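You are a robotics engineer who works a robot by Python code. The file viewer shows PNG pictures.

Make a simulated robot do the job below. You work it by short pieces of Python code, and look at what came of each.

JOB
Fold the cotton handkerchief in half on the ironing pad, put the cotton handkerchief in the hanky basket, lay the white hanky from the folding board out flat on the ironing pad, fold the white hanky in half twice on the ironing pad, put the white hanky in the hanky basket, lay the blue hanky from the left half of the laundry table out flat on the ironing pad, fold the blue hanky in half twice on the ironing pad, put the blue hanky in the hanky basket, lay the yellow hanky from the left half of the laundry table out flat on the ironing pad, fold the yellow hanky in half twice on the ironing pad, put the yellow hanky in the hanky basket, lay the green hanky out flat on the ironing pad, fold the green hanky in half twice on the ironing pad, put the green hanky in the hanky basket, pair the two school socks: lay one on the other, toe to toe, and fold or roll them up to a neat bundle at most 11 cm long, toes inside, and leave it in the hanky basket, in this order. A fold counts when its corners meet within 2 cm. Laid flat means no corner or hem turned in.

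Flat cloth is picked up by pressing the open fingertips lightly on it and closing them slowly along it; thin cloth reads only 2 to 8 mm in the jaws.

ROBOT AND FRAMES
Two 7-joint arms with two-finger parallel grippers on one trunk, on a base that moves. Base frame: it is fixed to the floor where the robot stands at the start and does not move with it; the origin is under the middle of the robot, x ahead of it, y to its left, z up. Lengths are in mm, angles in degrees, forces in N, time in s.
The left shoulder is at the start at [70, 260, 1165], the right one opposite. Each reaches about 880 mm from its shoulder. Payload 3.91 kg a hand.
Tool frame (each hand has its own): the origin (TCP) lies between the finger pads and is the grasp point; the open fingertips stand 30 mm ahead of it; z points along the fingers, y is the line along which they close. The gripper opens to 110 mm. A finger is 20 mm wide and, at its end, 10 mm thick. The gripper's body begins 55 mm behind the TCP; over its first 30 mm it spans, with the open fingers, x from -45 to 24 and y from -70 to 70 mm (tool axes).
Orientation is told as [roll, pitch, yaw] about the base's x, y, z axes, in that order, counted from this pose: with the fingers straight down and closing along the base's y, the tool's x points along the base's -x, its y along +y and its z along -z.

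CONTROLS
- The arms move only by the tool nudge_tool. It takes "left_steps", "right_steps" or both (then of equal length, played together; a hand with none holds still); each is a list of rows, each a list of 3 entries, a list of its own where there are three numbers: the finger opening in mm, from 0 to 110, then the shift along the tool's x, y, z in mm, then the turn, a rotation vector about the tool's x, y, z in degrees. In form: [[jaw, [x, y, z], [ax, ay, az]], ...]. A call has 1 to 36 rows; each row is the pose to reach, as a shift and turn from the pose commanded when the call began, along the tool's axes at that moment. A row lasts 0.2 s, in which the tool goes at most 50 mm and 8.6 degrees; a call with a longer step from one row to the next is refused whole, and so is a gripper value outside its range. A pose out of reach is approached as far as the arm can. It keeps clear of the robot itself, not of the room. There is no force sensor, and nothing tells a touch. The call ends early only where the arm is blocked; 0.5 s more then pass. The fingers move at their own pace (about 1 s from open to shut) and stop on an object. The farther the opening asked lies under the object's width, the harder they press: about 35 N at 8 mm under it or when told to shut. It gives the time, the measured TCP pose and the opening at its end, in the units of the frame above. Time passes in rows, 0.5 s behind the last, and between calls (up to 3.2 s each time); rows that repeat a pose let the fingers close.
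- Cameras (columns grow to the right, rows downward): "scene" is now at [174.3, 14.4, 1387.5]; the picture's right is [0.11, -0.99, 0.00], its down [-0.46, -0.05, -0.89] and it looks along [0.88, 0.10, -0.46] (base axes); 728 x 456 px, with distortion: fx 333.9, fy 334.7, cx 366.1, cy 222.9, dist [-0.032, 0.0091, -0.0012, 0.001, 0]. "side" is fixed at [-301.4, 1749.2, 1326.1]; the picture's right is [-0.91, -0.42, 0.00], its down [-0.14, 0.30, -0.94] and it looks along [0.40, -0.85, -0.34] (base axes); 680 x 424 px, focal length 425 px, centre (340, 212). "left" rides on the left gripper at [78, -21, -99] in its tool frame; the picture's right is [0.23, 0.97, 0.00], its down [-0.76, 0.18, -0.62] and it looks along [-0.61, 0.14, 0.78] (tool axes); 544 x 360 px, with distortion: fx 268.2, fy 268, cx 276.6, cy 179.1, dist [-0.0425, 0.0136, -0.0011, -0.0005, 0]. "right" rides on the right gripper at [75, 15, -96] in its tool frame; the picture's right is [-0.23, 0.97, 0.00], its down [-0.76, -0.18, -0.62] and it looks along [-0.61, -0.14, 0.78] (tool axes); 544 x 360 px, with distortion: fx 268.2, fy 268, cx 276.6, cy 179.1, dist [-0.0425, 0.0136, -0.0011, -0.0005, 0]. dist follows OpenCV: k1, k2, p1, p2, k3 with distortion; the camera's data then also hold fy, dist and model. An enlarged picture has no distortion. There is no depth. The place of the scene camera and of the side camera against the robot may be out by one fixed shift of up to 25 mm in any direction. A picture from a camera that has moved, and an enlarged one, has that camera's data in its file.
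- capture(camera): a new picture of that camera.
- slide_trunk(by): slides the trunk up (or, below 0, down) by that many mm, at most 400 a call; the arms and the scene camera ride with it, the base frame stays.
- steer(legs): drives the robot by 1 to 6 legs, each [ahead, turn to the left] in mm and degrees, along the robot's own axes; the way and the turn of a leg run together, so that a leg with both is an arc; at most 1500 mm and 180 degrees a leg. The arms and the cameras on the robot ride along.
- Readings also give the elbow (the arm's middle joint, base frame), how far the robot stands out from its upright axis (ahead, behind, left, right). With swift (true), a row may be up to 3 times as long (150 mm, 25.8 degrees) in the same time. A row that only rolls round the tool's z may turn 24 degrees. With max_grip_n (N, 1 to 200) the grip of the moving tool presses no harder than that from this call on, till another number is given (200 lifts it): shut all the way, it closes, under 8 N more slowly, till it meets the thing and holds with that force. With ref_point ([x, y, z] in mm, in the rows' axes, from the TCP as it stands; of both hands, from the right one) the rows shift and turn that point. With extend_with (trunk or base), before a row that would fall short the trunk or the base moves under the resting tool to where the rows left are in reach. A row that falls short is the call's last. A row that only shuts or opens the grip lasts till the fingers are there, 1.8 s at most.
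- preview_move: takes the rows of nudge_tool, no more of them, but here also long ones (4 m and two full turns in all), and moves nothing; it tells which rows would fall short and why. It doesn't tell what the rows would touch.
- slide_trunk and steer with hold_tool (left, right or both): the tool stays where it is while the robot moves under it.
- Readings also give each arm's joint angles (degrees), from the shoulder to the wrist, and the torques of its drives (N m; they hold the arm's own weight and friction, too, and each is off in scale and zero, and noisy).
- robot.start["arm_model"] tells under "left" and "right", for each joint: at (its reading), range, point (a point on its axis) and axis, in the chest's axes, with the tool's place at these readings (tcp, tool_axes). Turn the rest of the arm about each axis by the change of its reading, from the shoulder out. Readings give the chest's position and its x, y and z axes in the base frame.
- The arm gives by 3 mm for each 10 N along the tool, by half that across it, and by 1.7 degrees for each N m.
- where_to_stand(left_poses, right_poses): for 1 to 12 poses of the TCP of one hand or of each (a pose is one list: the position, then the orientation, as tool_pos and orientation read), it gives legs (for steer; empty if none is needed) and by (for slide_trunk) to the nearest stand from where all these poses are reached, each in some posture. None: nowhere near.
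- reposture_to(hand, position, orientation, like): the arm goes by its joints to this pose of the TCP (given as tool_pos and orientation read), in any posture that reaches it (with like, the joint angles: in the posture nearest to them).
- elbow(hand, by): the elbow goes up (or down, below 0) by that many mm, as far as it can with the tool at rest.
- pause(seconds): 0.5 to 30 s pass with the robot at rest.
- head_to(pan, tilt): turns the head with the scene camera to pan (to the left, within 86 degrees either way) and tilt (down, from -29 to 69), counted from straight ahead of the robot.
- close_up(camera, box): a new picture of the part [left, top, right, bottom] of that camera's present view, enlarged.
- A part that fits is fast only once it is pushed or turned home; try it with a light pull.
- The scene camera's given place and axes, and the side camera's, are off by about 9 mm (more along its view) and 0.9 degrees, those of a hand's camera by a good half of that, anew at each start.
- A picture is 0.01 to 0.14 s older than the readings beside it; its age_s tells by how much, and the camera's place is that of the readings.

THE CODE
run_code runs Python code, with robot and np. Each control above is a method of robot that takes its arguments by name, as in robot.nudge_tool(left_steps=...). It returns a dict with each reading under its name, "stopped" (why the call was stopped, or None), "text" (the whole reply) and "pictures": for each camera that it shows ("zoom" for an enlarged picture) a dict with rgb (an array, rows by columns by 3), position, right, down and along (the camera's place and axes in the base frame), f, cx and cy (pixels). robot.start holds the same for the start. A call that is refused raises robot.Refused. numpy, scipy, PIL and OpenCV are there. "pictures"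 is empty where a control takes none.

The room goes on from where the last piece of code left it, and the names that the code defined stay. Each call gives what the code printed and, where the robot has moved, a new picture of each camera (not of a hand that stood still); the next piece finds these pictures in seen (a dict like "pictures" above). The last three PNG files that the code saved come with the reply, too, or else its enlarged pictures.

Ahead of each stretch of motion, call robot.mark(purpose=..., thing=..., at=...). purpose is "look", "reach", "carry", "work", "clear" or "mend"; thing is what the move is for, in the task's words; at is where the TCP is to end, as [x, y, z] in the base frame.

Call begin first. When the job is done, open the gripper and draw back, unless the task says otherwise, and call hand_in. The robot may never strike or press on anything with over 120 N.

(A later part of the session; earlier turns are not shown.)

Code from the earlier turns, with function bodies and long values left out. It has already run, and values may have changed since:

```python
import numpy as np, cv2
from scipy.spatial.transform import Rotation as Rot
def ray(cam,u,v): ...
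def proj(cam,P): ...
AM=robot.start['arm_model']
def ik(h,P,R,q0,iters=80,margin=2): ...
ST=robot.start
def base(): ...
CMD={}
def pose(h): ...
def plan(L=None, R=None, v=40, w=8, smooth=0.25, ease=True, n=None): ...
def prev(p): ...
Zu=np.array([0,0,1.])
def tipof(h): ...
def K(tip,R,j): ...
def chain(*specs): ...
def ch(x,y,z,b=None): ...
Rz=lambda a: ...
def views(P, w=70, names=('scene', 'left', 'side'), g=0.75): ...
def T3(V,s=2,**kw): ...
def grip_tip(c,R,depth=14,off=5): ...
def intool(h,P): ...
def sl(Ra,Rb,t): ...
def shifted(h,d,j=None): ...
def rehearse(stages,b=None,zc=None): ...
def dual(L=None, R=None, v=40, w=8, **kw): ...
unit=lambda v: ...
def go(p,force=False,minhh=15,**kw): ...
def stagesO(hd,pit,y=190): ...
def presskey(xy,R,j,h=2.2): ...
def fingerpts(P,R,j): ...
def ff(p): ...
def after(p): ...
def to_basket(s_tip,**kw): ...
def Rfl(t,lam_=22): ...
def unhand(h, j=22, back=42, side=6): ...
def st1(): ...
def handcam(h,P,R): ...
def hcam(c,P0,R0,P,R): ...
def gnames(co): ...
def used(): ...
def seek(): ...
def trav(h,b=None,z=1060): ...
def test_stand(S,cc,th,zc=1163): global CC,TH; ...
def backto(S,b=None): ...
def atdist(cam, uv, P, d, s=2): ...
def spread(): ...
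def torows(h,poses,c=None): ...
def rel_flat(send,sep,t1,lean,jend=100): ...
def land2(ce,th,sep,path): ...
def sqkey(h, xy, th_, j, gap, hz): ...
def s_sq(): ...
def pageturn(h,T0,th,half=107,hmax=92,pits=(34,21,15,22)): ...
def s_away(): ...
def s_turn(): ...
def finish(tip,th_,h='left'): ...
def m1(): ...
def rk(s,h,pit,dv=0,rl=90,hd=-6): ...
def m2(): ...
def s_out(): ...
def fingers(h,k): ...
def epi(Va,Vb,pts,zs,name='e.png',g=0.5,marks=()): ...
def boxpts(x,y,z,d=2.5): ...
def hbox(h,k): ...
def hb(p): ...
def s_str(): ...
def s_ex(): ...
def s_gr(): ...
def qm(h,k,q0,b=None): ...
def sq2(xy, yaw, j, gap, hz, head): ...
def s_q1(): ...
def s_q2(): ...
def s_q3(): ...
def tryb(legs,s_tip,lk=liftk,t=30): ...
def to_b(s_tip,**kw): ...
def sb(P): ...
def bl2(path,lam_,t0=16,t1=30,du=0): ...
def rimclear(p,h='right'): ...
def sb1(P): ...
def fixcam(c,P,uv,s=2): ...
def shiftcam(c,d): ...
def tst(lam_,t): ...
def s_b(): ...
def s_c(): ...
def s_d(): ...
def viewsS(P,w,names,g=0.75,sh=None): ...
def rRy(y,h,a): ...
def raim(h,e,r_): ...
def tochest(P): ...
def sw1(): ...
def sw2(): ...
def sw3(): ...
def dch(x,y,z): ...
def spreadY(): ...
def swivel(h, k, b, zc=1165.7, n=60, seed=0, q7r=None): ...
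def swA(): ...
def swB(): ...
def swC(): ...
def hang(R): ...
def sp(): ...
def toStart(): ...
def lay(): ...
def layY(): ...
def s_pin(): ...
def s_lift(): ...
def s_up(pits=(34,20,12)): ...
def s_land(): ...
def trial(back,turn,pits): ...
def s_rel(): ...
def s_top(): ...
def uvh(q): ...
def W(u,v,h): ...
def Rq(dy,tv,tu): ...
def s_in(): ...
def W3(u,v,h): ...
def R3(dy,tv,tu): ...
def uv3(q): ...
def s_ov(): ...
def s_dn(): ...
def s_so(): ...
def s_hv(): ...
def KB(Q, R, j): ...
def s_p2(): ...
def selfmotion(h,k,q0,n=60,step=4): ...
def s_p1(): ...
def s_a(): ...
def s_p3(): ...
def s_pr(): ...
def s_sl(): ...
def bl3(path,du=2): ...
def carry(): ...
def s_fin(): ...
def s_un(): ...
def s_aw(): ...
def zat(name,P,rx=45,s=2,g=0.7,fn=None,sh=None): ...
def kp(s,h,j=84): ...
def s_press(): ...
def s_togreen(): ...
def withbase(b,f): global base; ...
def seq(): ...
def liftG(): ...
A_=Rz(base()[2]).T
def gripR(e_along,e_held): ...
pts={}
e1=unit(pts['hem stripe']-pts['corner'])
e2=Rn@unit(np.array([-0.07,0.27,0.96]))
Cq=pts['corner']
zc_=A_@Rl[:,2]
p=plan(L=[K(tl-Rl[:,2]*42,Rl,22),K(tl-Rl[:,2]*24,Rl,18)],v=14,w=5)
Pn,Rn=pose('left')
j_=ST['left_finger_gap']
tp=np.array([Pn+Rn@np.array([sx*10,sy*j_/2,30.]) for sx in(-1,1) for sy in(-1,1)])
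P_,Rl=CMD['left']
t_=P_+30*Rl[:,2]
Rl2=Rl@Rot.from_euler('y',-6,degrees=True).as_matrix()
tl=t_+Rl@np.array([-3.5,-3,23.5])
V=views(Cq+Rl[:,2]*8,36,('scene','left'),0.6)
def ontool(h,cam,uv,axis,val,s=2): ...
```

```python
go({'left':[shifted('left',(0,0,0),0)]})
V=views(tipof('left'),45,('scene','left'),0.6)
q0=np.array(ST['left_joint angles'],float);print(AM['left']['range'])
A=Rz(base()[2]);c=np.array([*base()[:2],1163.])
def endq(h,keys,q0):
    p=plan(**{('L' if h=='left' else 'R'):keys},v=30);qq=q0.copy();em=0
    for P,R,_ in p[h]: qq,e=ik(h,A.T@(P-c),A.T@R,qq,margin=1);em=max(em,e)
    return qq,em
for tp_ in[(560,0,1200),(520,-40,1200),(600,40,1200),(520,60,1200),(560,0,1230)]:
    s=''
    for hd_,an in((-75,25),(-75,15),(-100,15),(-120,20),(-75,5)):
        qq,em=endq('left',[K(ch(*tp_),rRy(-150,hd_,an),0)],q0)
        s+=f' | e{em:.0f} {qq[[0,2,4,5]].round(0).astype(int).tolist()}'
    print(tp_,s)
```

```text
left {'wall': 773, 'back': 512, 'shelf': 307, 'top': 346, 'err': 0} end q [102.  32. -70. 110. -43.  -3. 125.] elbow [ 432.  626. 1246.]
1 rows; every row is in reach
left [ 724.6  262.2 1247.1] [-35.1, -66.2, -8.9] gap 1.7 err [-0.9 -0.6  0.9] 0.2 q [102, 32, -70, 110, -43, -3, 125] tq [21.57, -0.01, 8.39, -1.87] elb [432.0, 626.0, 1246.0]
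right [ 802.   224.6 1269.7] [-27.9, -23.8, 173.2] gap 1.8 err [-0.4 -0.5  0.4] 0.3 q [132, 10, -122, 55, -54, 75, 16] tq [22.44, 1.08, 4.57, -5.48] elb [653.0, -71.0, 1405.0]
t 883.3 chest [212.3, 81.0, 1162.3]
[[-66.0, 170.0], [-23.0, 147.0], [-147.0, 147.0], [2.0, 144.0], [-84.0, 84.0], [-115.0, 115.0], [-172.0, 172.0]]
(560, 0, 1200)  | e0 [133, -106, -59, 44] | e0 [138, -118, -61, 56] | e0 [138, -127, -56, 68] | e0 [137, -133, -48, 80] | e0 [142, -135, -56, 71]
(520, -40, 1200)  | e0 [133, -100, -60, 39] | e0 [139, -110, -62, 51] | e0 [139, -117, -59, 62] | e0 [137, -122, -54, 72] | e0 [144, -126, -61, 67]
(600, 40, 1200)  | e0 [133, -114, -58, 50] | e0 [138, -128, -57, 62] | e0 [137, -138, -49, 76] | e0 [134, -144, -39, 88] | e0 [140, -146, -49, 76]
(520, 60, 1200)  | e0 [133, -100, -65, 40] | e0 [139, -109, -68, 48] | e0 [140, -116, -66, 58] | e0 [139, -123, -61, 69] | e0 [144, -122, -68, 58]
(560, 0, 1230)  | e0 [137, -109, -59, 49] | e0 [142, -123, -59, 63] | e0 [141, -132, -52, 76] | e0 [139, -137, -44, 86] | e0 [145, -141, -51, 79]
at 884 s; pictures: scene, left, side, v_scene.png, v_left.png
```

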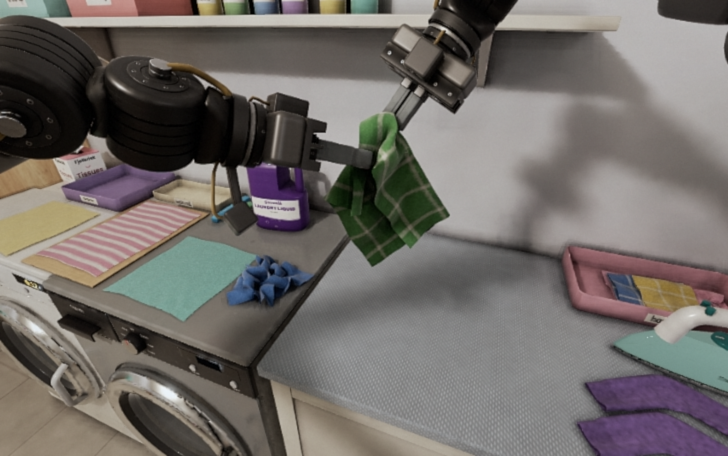

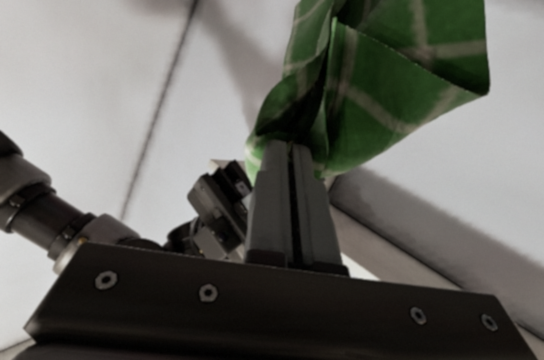

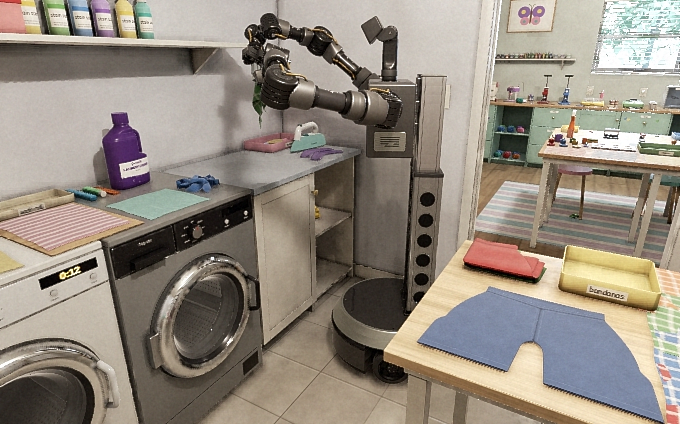

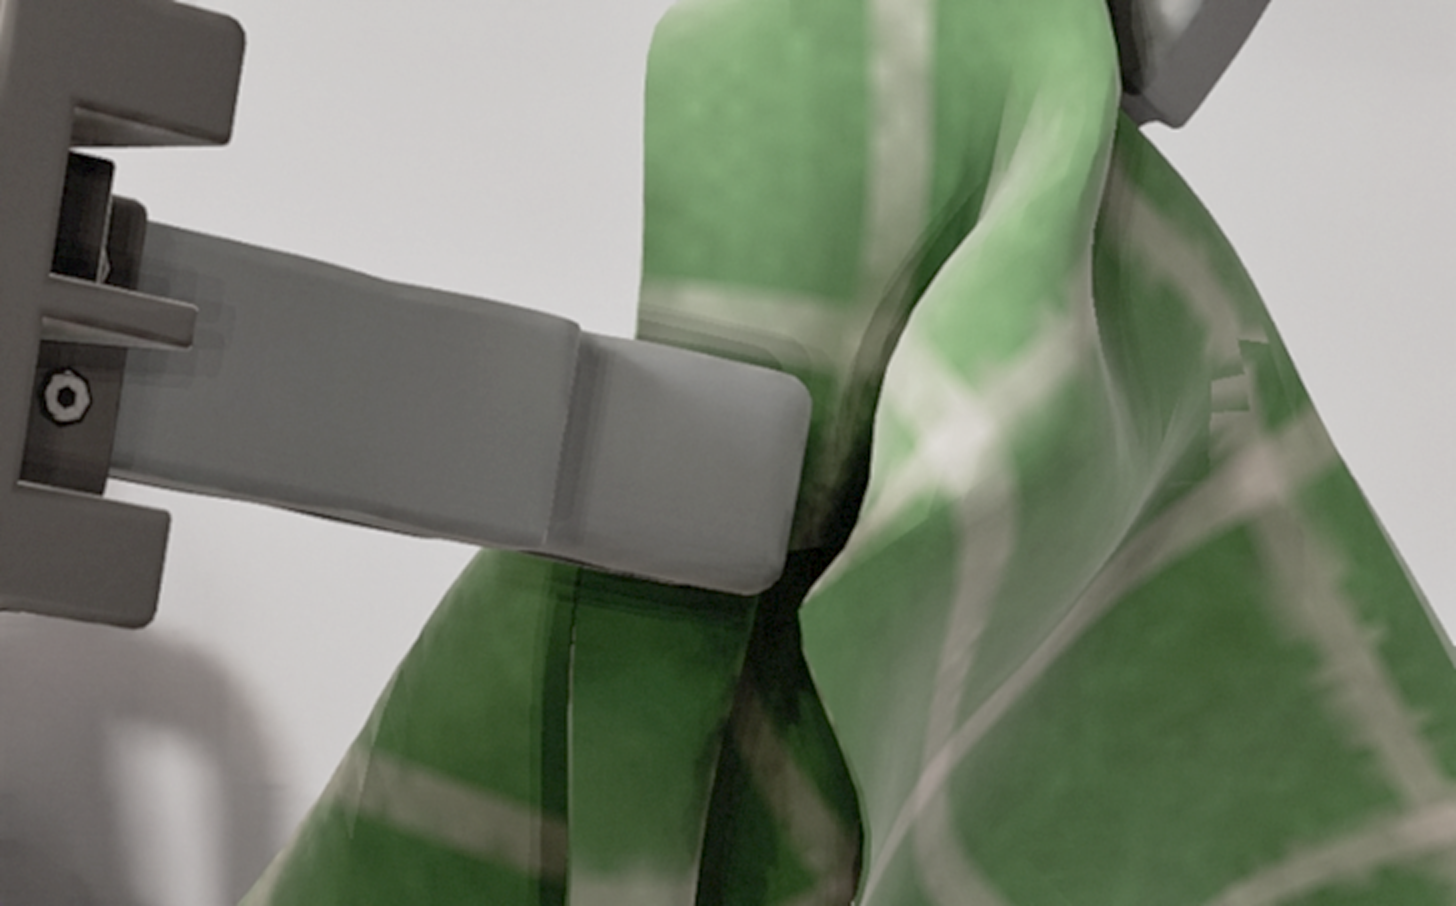

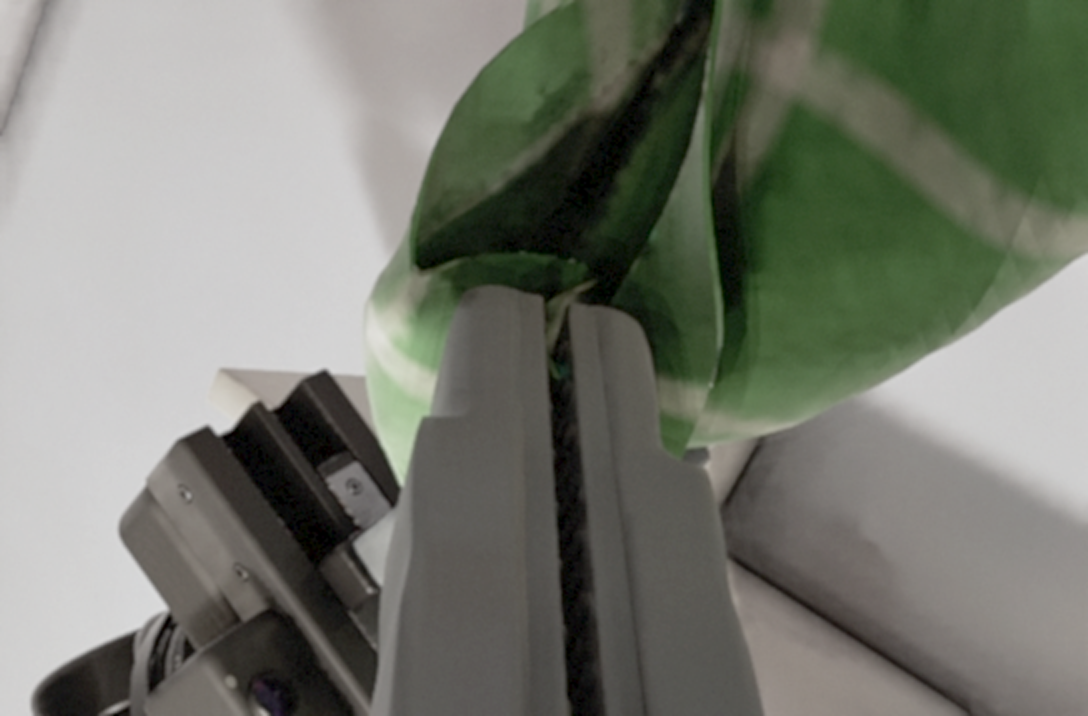

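```python
def sw1(): return dual(L=[K(ch(560,10,1228),rRy(-68,-80,38),0)],R=[K(ch(587,-44,1210),rRy(128,82,46),0)],v=22,w=6)
def sw2(): return {'right':[shifted('right',(0,0,0),32)]}
def sw3(): return dual(L=[K(ch(560,18,1226),rRy(-72,-84,30),0),K(ch(560,25,1222),rRy(-80,-90,12),0)],
                       R=[K(ch(592,-120,1235),rRy(118,80,54),32),K(ch(575,-200,1185),rRy(100,76,62),32),K(ch(555,-205,1085),raim(82,-14,180),28),K(ch(548,-175,1035),raim(84,-5,180),28)],v=34,w=7.5)
rehearse([('swap',sw1),('open',sw2),('away',sw3)])
p=chain(sw1,sw2,sw3);print(len(p['left']),hb(p),[round(np.linalg.norm(a[0]+30*a[1][:,2]-b[0]-30*b[1][:,2])) for a,b in zip(p['left'],p['right'])][:10])
_=prev(p)
```

```text
swap 8 rows, hh 32
left {'wall': 774, 'back': 480, 'shelf': 270, 'top': 352, 'err': 0} end q [122.  20. -85.  81. -68.  35. 102.] elbow [ 439.  552. 1360.]
right {'wall': 289, 'back': 321, 'shelf': 120, 'top': 356, 'err': 0} end q [119.  28. -91.  84. -55.  38.  42.] elbow [ 707. -172. 1333.]
   left margin [48, 43, 62, 36, 16, 80, 47] err 0.4
   right margin [38, 34, 29, 55, 26, 43, 130] err 0.1
open 1 rows, hh 47
right {'wall': 289, 'back': 363, 'shelf': 165, 'top': 356, 'err': 0} end q [119.  28. -91.  84. -55.  38.  42.] elbow [ 707. -172. 1333.]
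   right margin [51, 51, 56, 60, 29, 77, 130] err 0.1
away 12 rows, hh 63
left {'wall': 763, 'back': 457, 'shelf': 246, 'top': 423, 'err': 0} end q [ 138.   -6. -124.   53.  -80.   67.   66.] elbow [ 455.  380. 1428.]
right {'wall': 92, 'back': 325, 'shelf': 126, 'top': 94, 'err': 0} end q [ 69.  60. -76. 101. -15.  41.  70.] elbow [ 671. -358. 1091.]
   left margin [32, 17, 23, 51, 3, 48, 71] err 0.3
   right margin [51, 54, 57, 42, 29, 74, 99] err 0.3
nearest at end [ 723.  287. 1224.] [ 771.  106. 1045.]
21 [30, 30, 31, 33, 35, 39, 43, 45, 43, 60, 94, 127, 155, 183, 207, 218, 230, 243, 252, 256, 259] [48, 48, 49, 51, 53, 57, 61, 63, 63, 79]
21 rows; every row is in reach
at 884 s; pictures: scene, side
```

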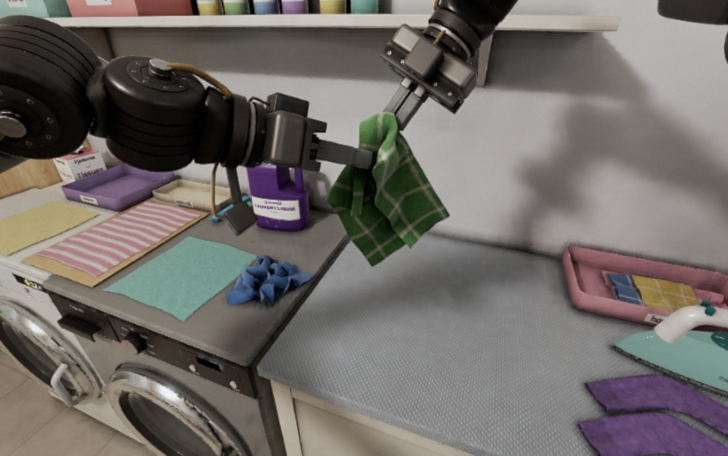

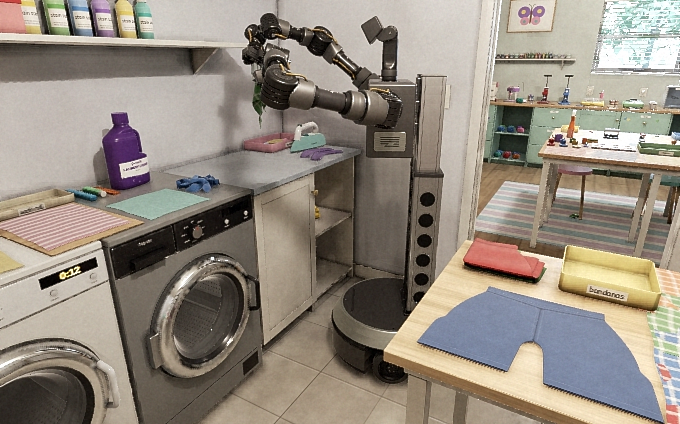

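```python
def sw3(): return dual(L=[K(ch(560,18,1226),rRy(-72,-84,30),0),K(ch(565,25,1222),rRy(-80,-90,16),0)],
                       R=[K(ch(592,-120,1235),rRy(118,80,54),32),K(ch(575,-200,1185),rRy(100,76,62),32),K(ch(555,-205,1085),raim(82,-14,180),28),K(ch(548,-175,1035),raim(84,-5,180),28)],v=34,w=7.5)
p=chain(sw1,sw2,sw3)
robot.mark(purpose='work',thing='green hanky: hang it by one corner',at=[float(x) for x in p['left'][-1][0].round(0)])
go(p)
V=views(tipof('left')-Zu*165,190,('scene','side','right'),0.75)
```

```text
right {'wall': 92, 'back': 321, 'shelf': 120, 'top': 94, 'err': 0} end q [ 69.  60. -76. 101. -15.  41.  70.] elbow [ 671. -358. 1091.]
left {'wall': 774, 'back': 455, 'shelf': 246, 'top': 352, 'err': 0} end q [ 136.   -2. -118.   55.  -79.   63.   68.] elbow [ 456.  406. 1424.]
21 rows; every row is in reach
left [ 729.   310.7 1251.3] [-2.7, -15.8, -59.0] gap 1.7 err [-0.6  0.1  0.5] 0.2 q [138, 0, -121, 60, -70, 64, 76] tq [21.28, 5.03, 3.67, -4.73] elb [445.0, 414.0, 1434.0]
right [ 793.3   79.8 1038.1] [1.4, -84.8, 103.1] gap 27.8 err [-1.1 -0.9  0.5] 0.2 q [69, 60, -76, 102, -15, 41, 70] tq [18.01, 4.61, 8.45, 1.04] elb [670.0, -358.0, 1092.0]
t 889.0 chest [212.3, 80.8, 1164.0]
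at 893 s; pictures: scene, right, left, side, v_scene.png, v_side.png, v_right.png
```

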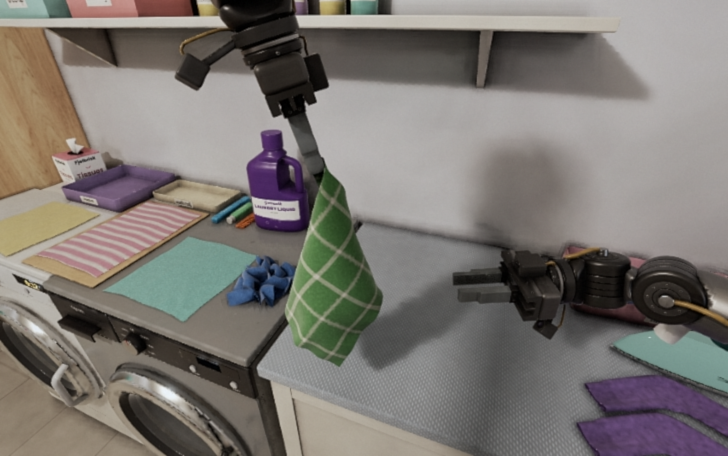

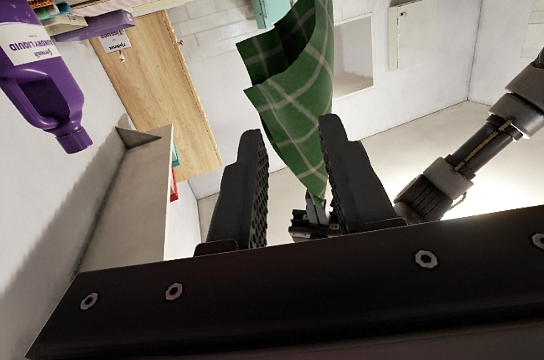

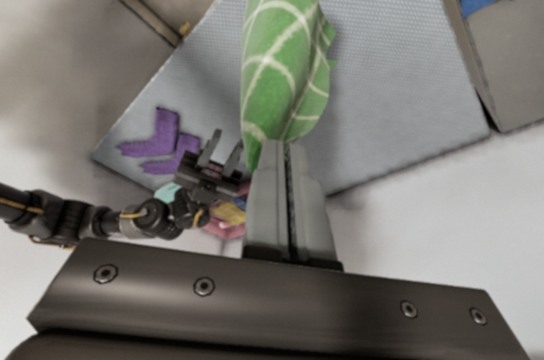

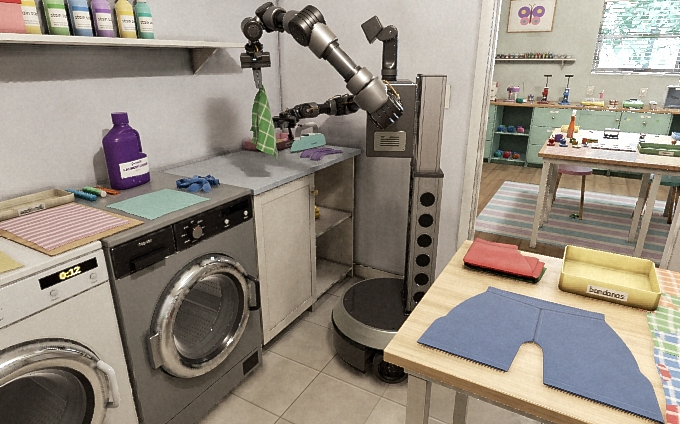

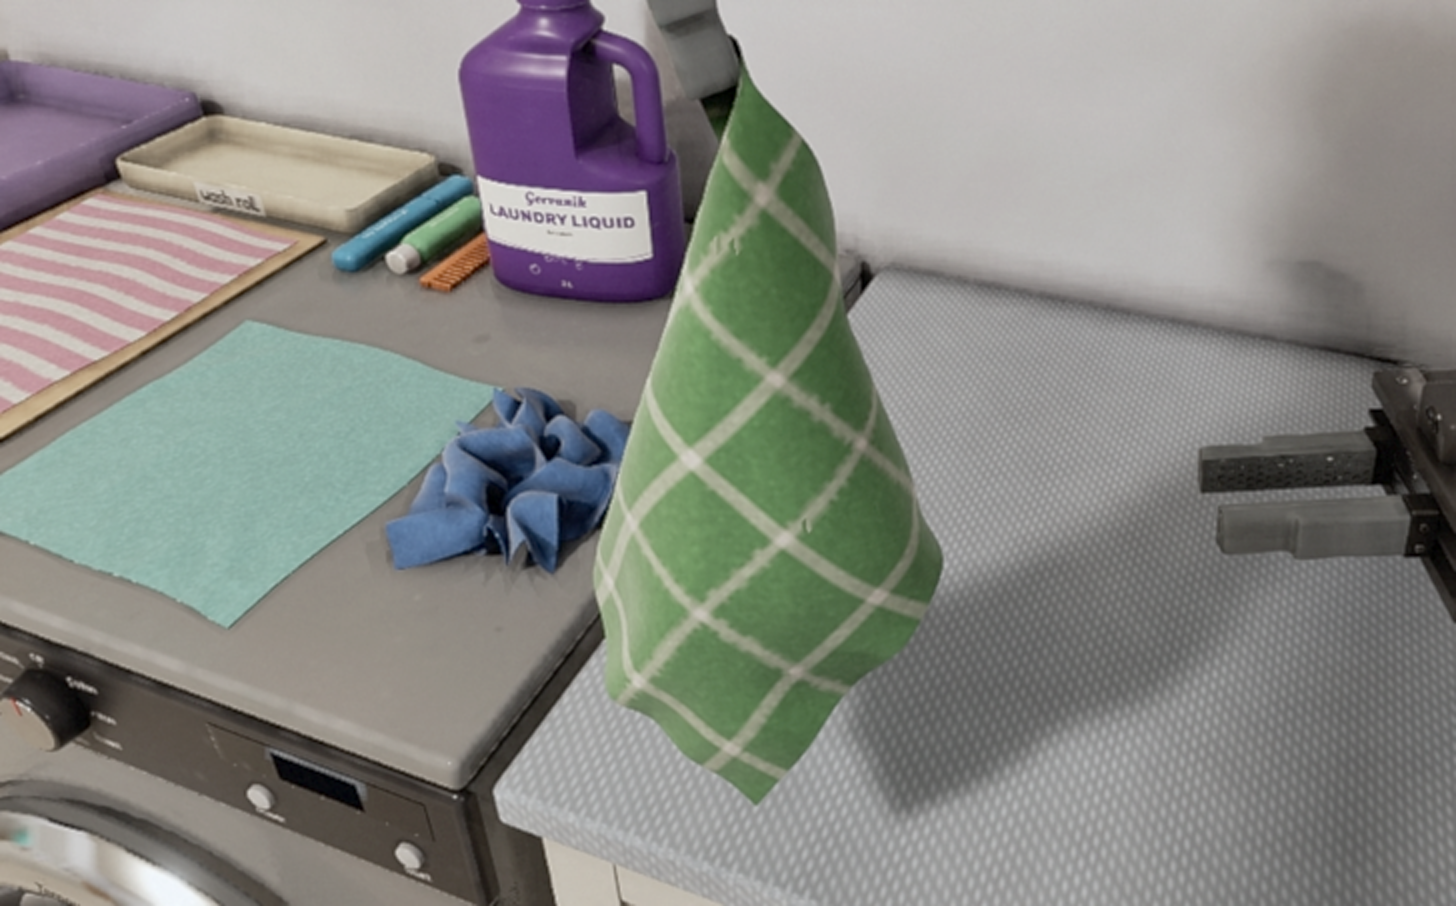

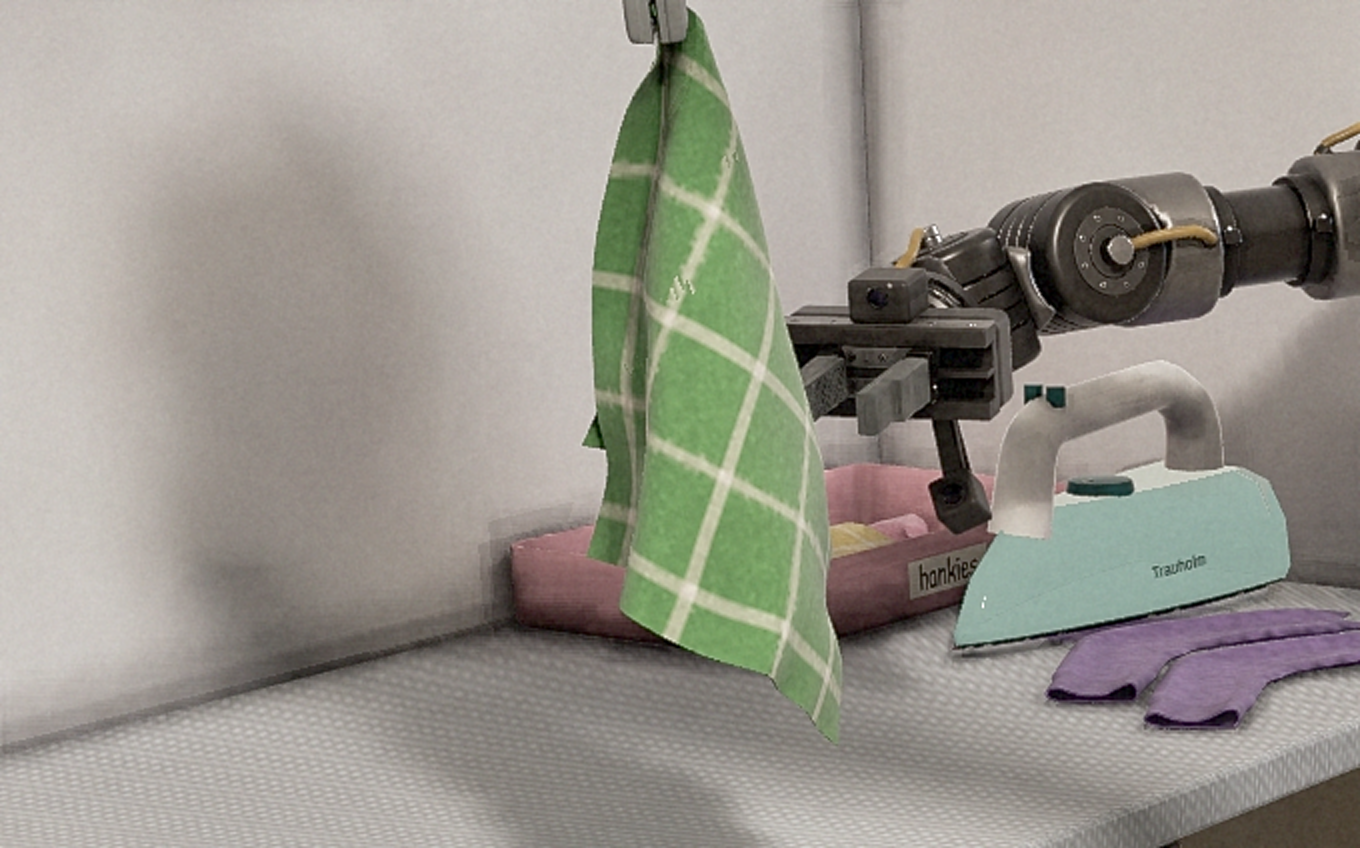

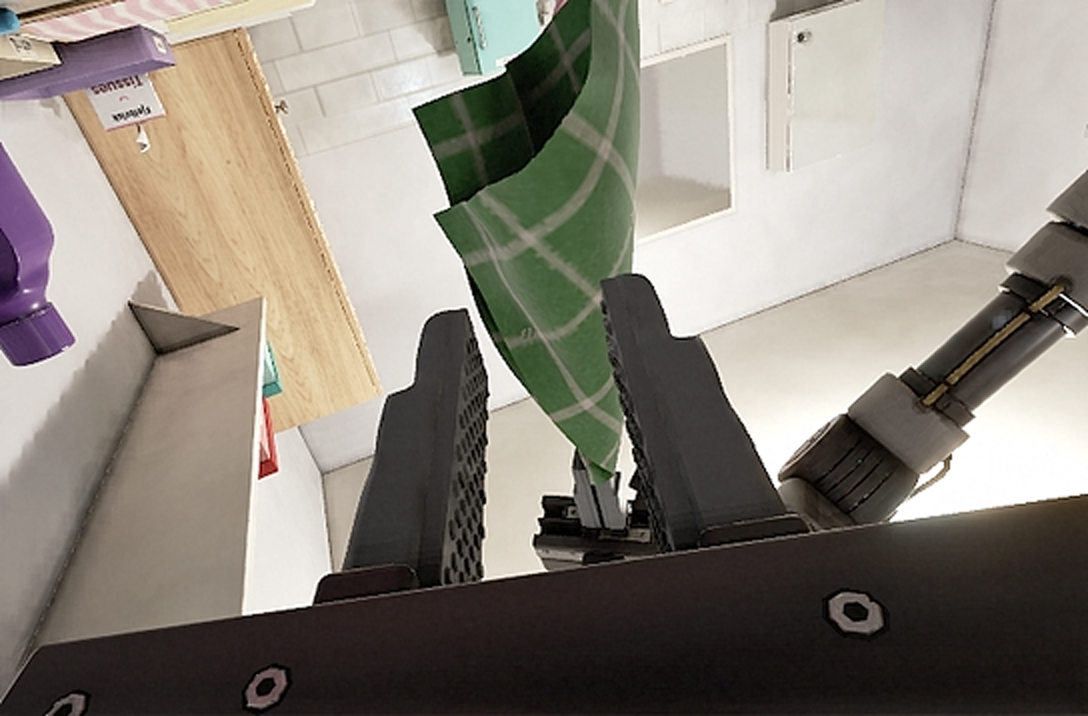

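```python
qC,e=T3(V,right=(433,214),side=(582,445));print('C',tochest(qC),e)
qB,e=T3(V,right=(412,108),side=(588,557));print('B',tochest(qB),e)
qD,e=T3(V,scene=(757,803),side=(837,742));print('D',tochest(qD),e)
for nm,kw in (('stripe on low hem',dict(scene=(922,612),right=(556,125))),('cross',dict(scene=(877,597),right=(606,147))),('cross',dict(scene=(918,500),right=(530,238))),('cross',dict(scene=(862,443),right=(598,290)))):
    q,e=T3(V,**kw);print(nm,tochest(q),e)
print('holder',tochest(tipof('left')))
W_=views(qC+Zu*10,70,('right','side'),0.6)
```

```text
C [ 617.    4. 1047.] [0.7, 0.7]
B [ 616.   13. 1000.] [0.1, 0.1]
D [503.  23. 919.] [3.8, 3.8]
stripe on low hem [ 537.  -52. 1003.] [12.1, 12.1]
cross [ 524.  -31. 1021.] [7.9, 7.9]
cross [ 558.  -53. 1043.] [9.0, 9.0]
cross [ 539.  -27. 1084.] [4.4, 4.4]
holder [ 565.   25. 1222.]
at 896 s; pictures: v_right.png, v_side.png
```

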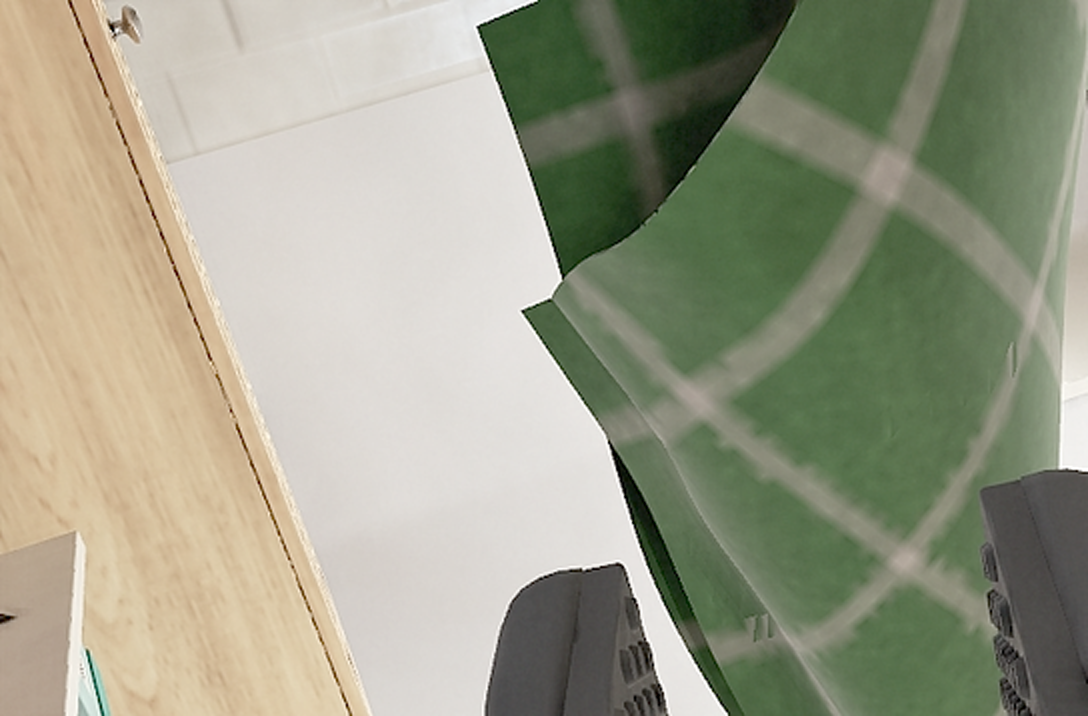

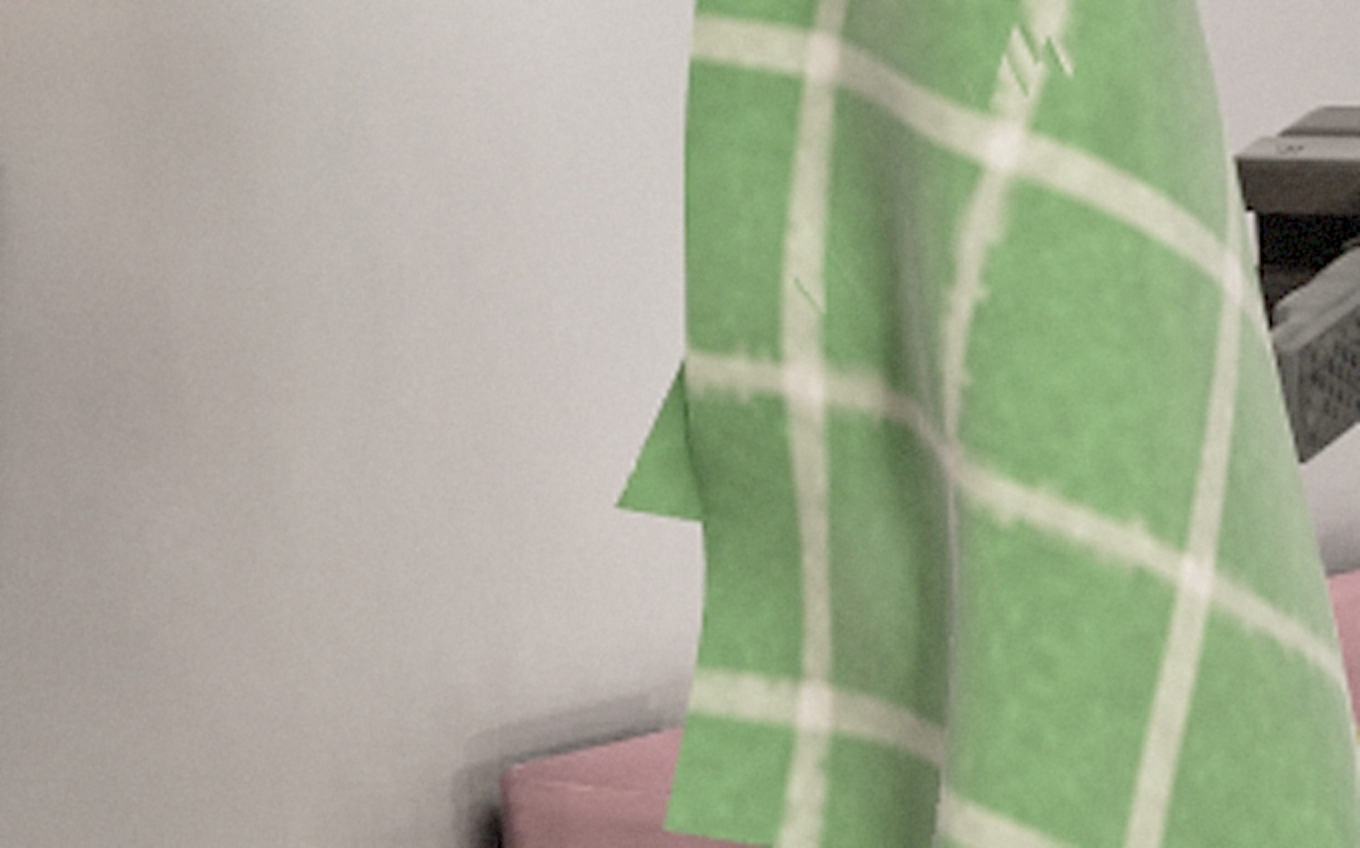

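```python
def turnL(): return plan(L=[K(ch(580,22,1224),rRy(-135,-62,10),0),K(ch(600,18,1226),rRy(-180,-15,16),0),K(ch(612,15,1228),rRy(-205,-10,28),0)],v=20,w=6.5)
print([hang(k[1]) for k in turnL()['left']])
rehearse([('turn',turnL)])
p=turnL()
robot.mark(purpose='work',thing='green hanky: turn its next corner to the right hand',at=[float(x) for x in p['left'][-1][0].round(0)])
go(p)
V=views(tipof('left')-Zu*175,150,('scene','side','right'),0.7)
```

```text
[(-60, 2), (-59, 0), (-58, -2), (-57, -4), (-56, -5), (-54, -7), (-52, -8), (-50, -9), (-48, -9), (-46, -10), (-43, -10), (-41, -9), (-38, -9), (-36, -8), (-33, -7), (-31, -5), (-28, -4), (-26, -1), (-23, 1), (-20, 4), (-19, 6), (-18, 7)]
turn 22 rows, hh 261
left {'wall': 745, 'back': 439, 'shelf': 223, 'top': 430, 'err': 0} end q [ 155.  -10. -147.   82.  -23.   43.  -12.] elbow [ 383.  337. 1489.]
   left margin [15, 13, 0, 58, 15, 45, 99] err 0.4
left {'wall': 745, 'back': 439, 'shelf': 223, 'top': 430, 'err': 0} end q [ 155.  -10. -147.   82.  -23.   43.  -12.] elbow [ 383.  337. 1489.]
22 rows; every row is in reach
left [ 765.5  307.7 1255.4] [-7.8, 26.9, 173.7] gap 1.7 err [-0.7  0.5  0.9] 0.1 q [147, -3, -126, 77, -53, 37, -29] tq [18.77, 5.31, 4.12, -5.82] elb [410.0, 385.0, 1468.0]
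right [ 793.4   79.9 1038.1] [1.4, -84.8, 103.1] gap 27.8 err [-1.  -0.8  0.5] 0.2 q [69, 60, -76, 102, -15, 41, 70] tq [17.43, 3.51, 8.42, 1.2] elb [670.0, -358.0, 1092.0]
t 900.4 chest [212.3, 80.9, 1163.0]
at 904 s; pictures: scene, left, side, v_scene.png, v_side.png, v_right.png
```

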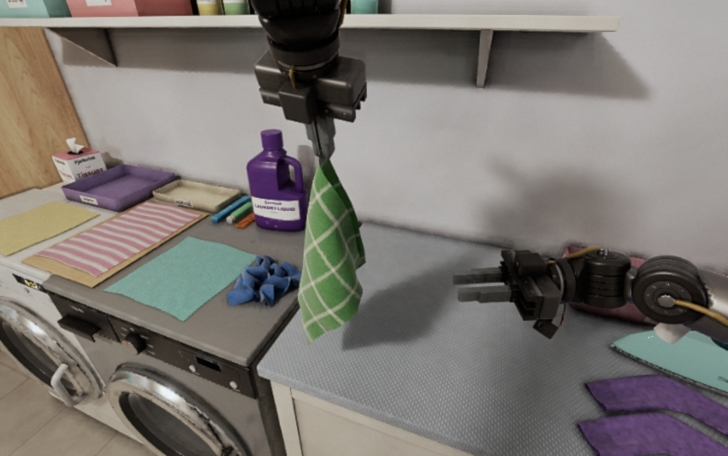

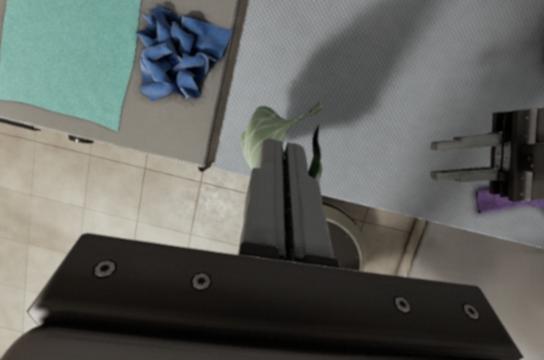

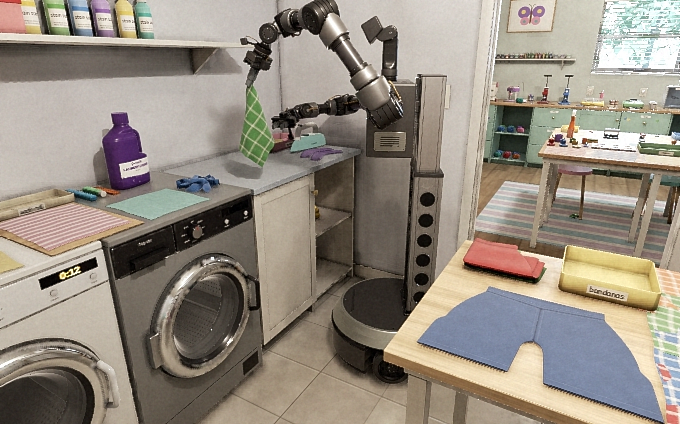

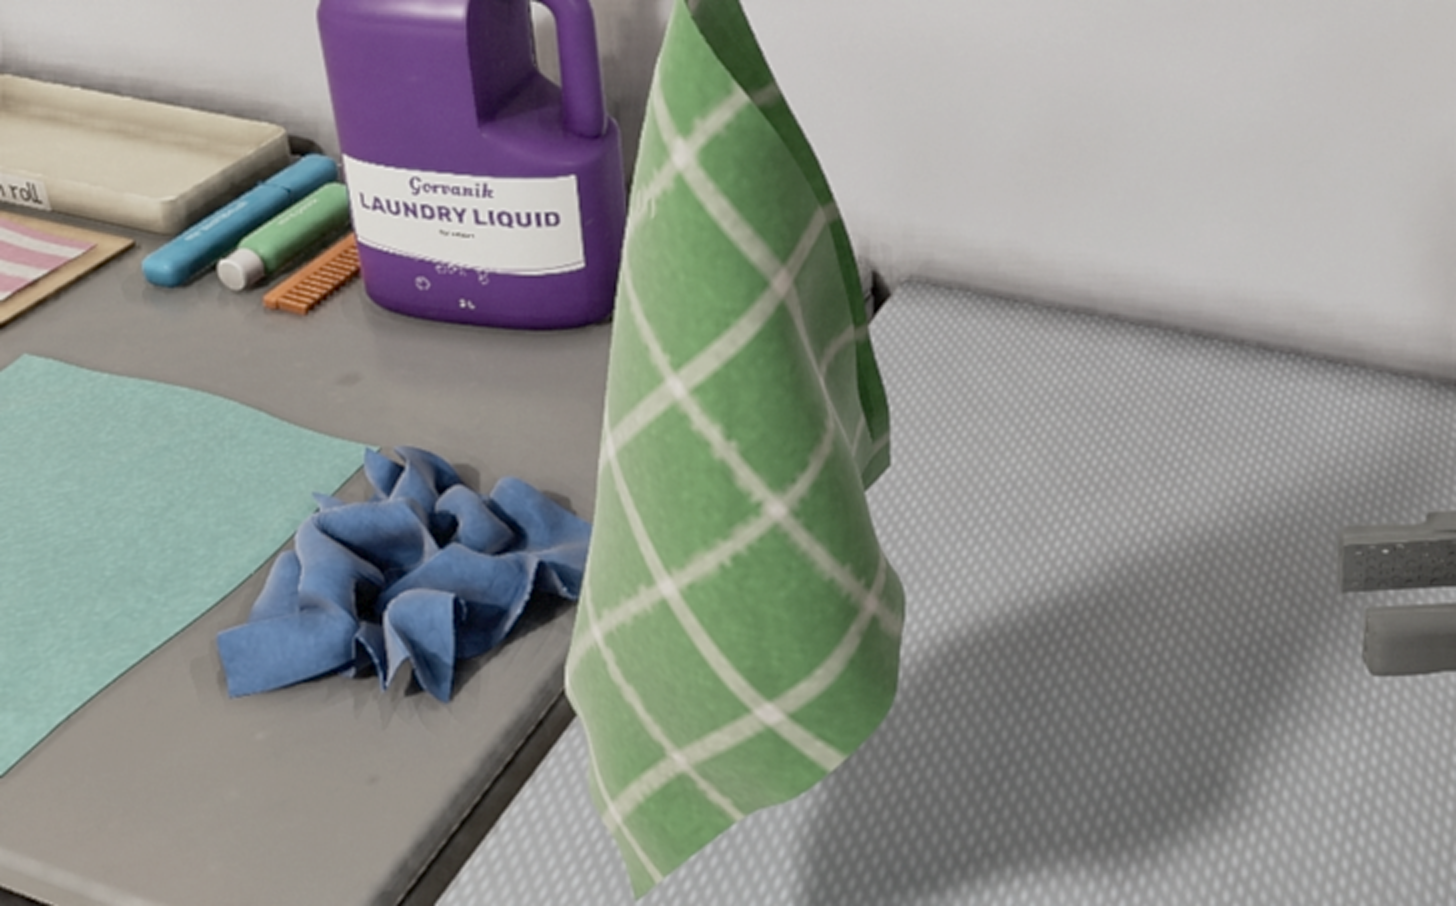

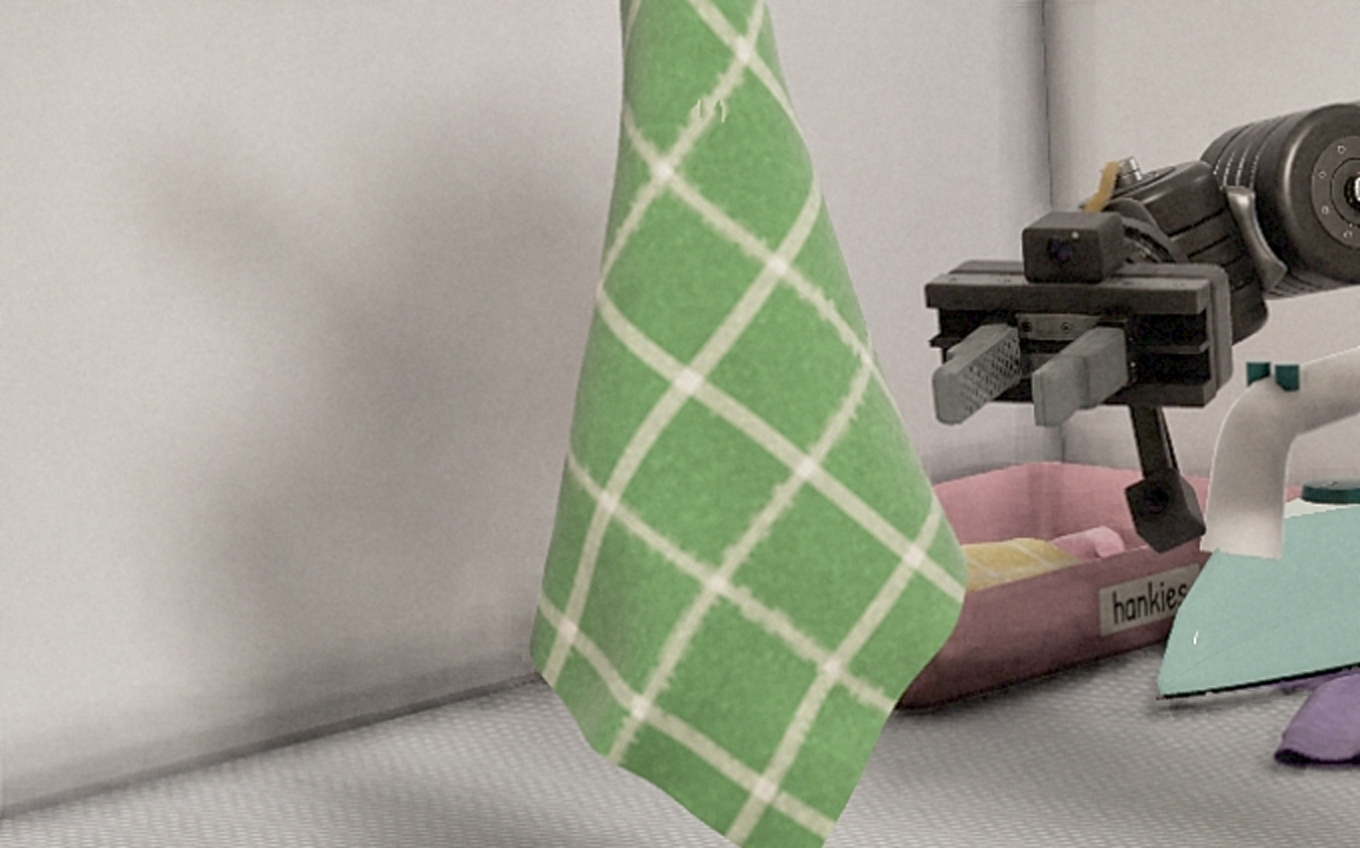

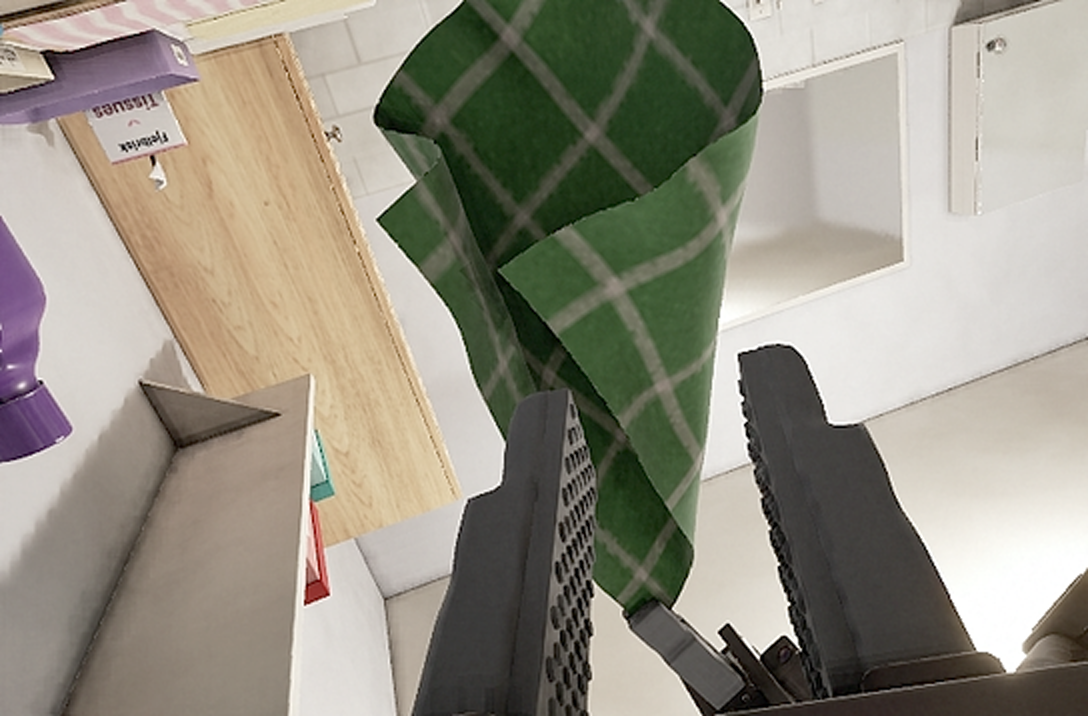

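```python
V['left']=views(tipof('left')-Zu*190+dch(0,-30,0),75,('left',),0.7)['left']
epi(V['right'],V['scene'],[(498,270),(560,335),(563,232),(612,291),(376,219)],np.arange(200,340,2),g=0.7)
import shutil;shutil.copy('e.png','e1.png')
epi(V['right'],V['left'],[(498,270),(560,335),(563,232),(612,291),(376,219)],np.arange(200,340,2),g=0.7)
```

```text
at 906 s; pictures: v_left.png, e1.png, e.png
```

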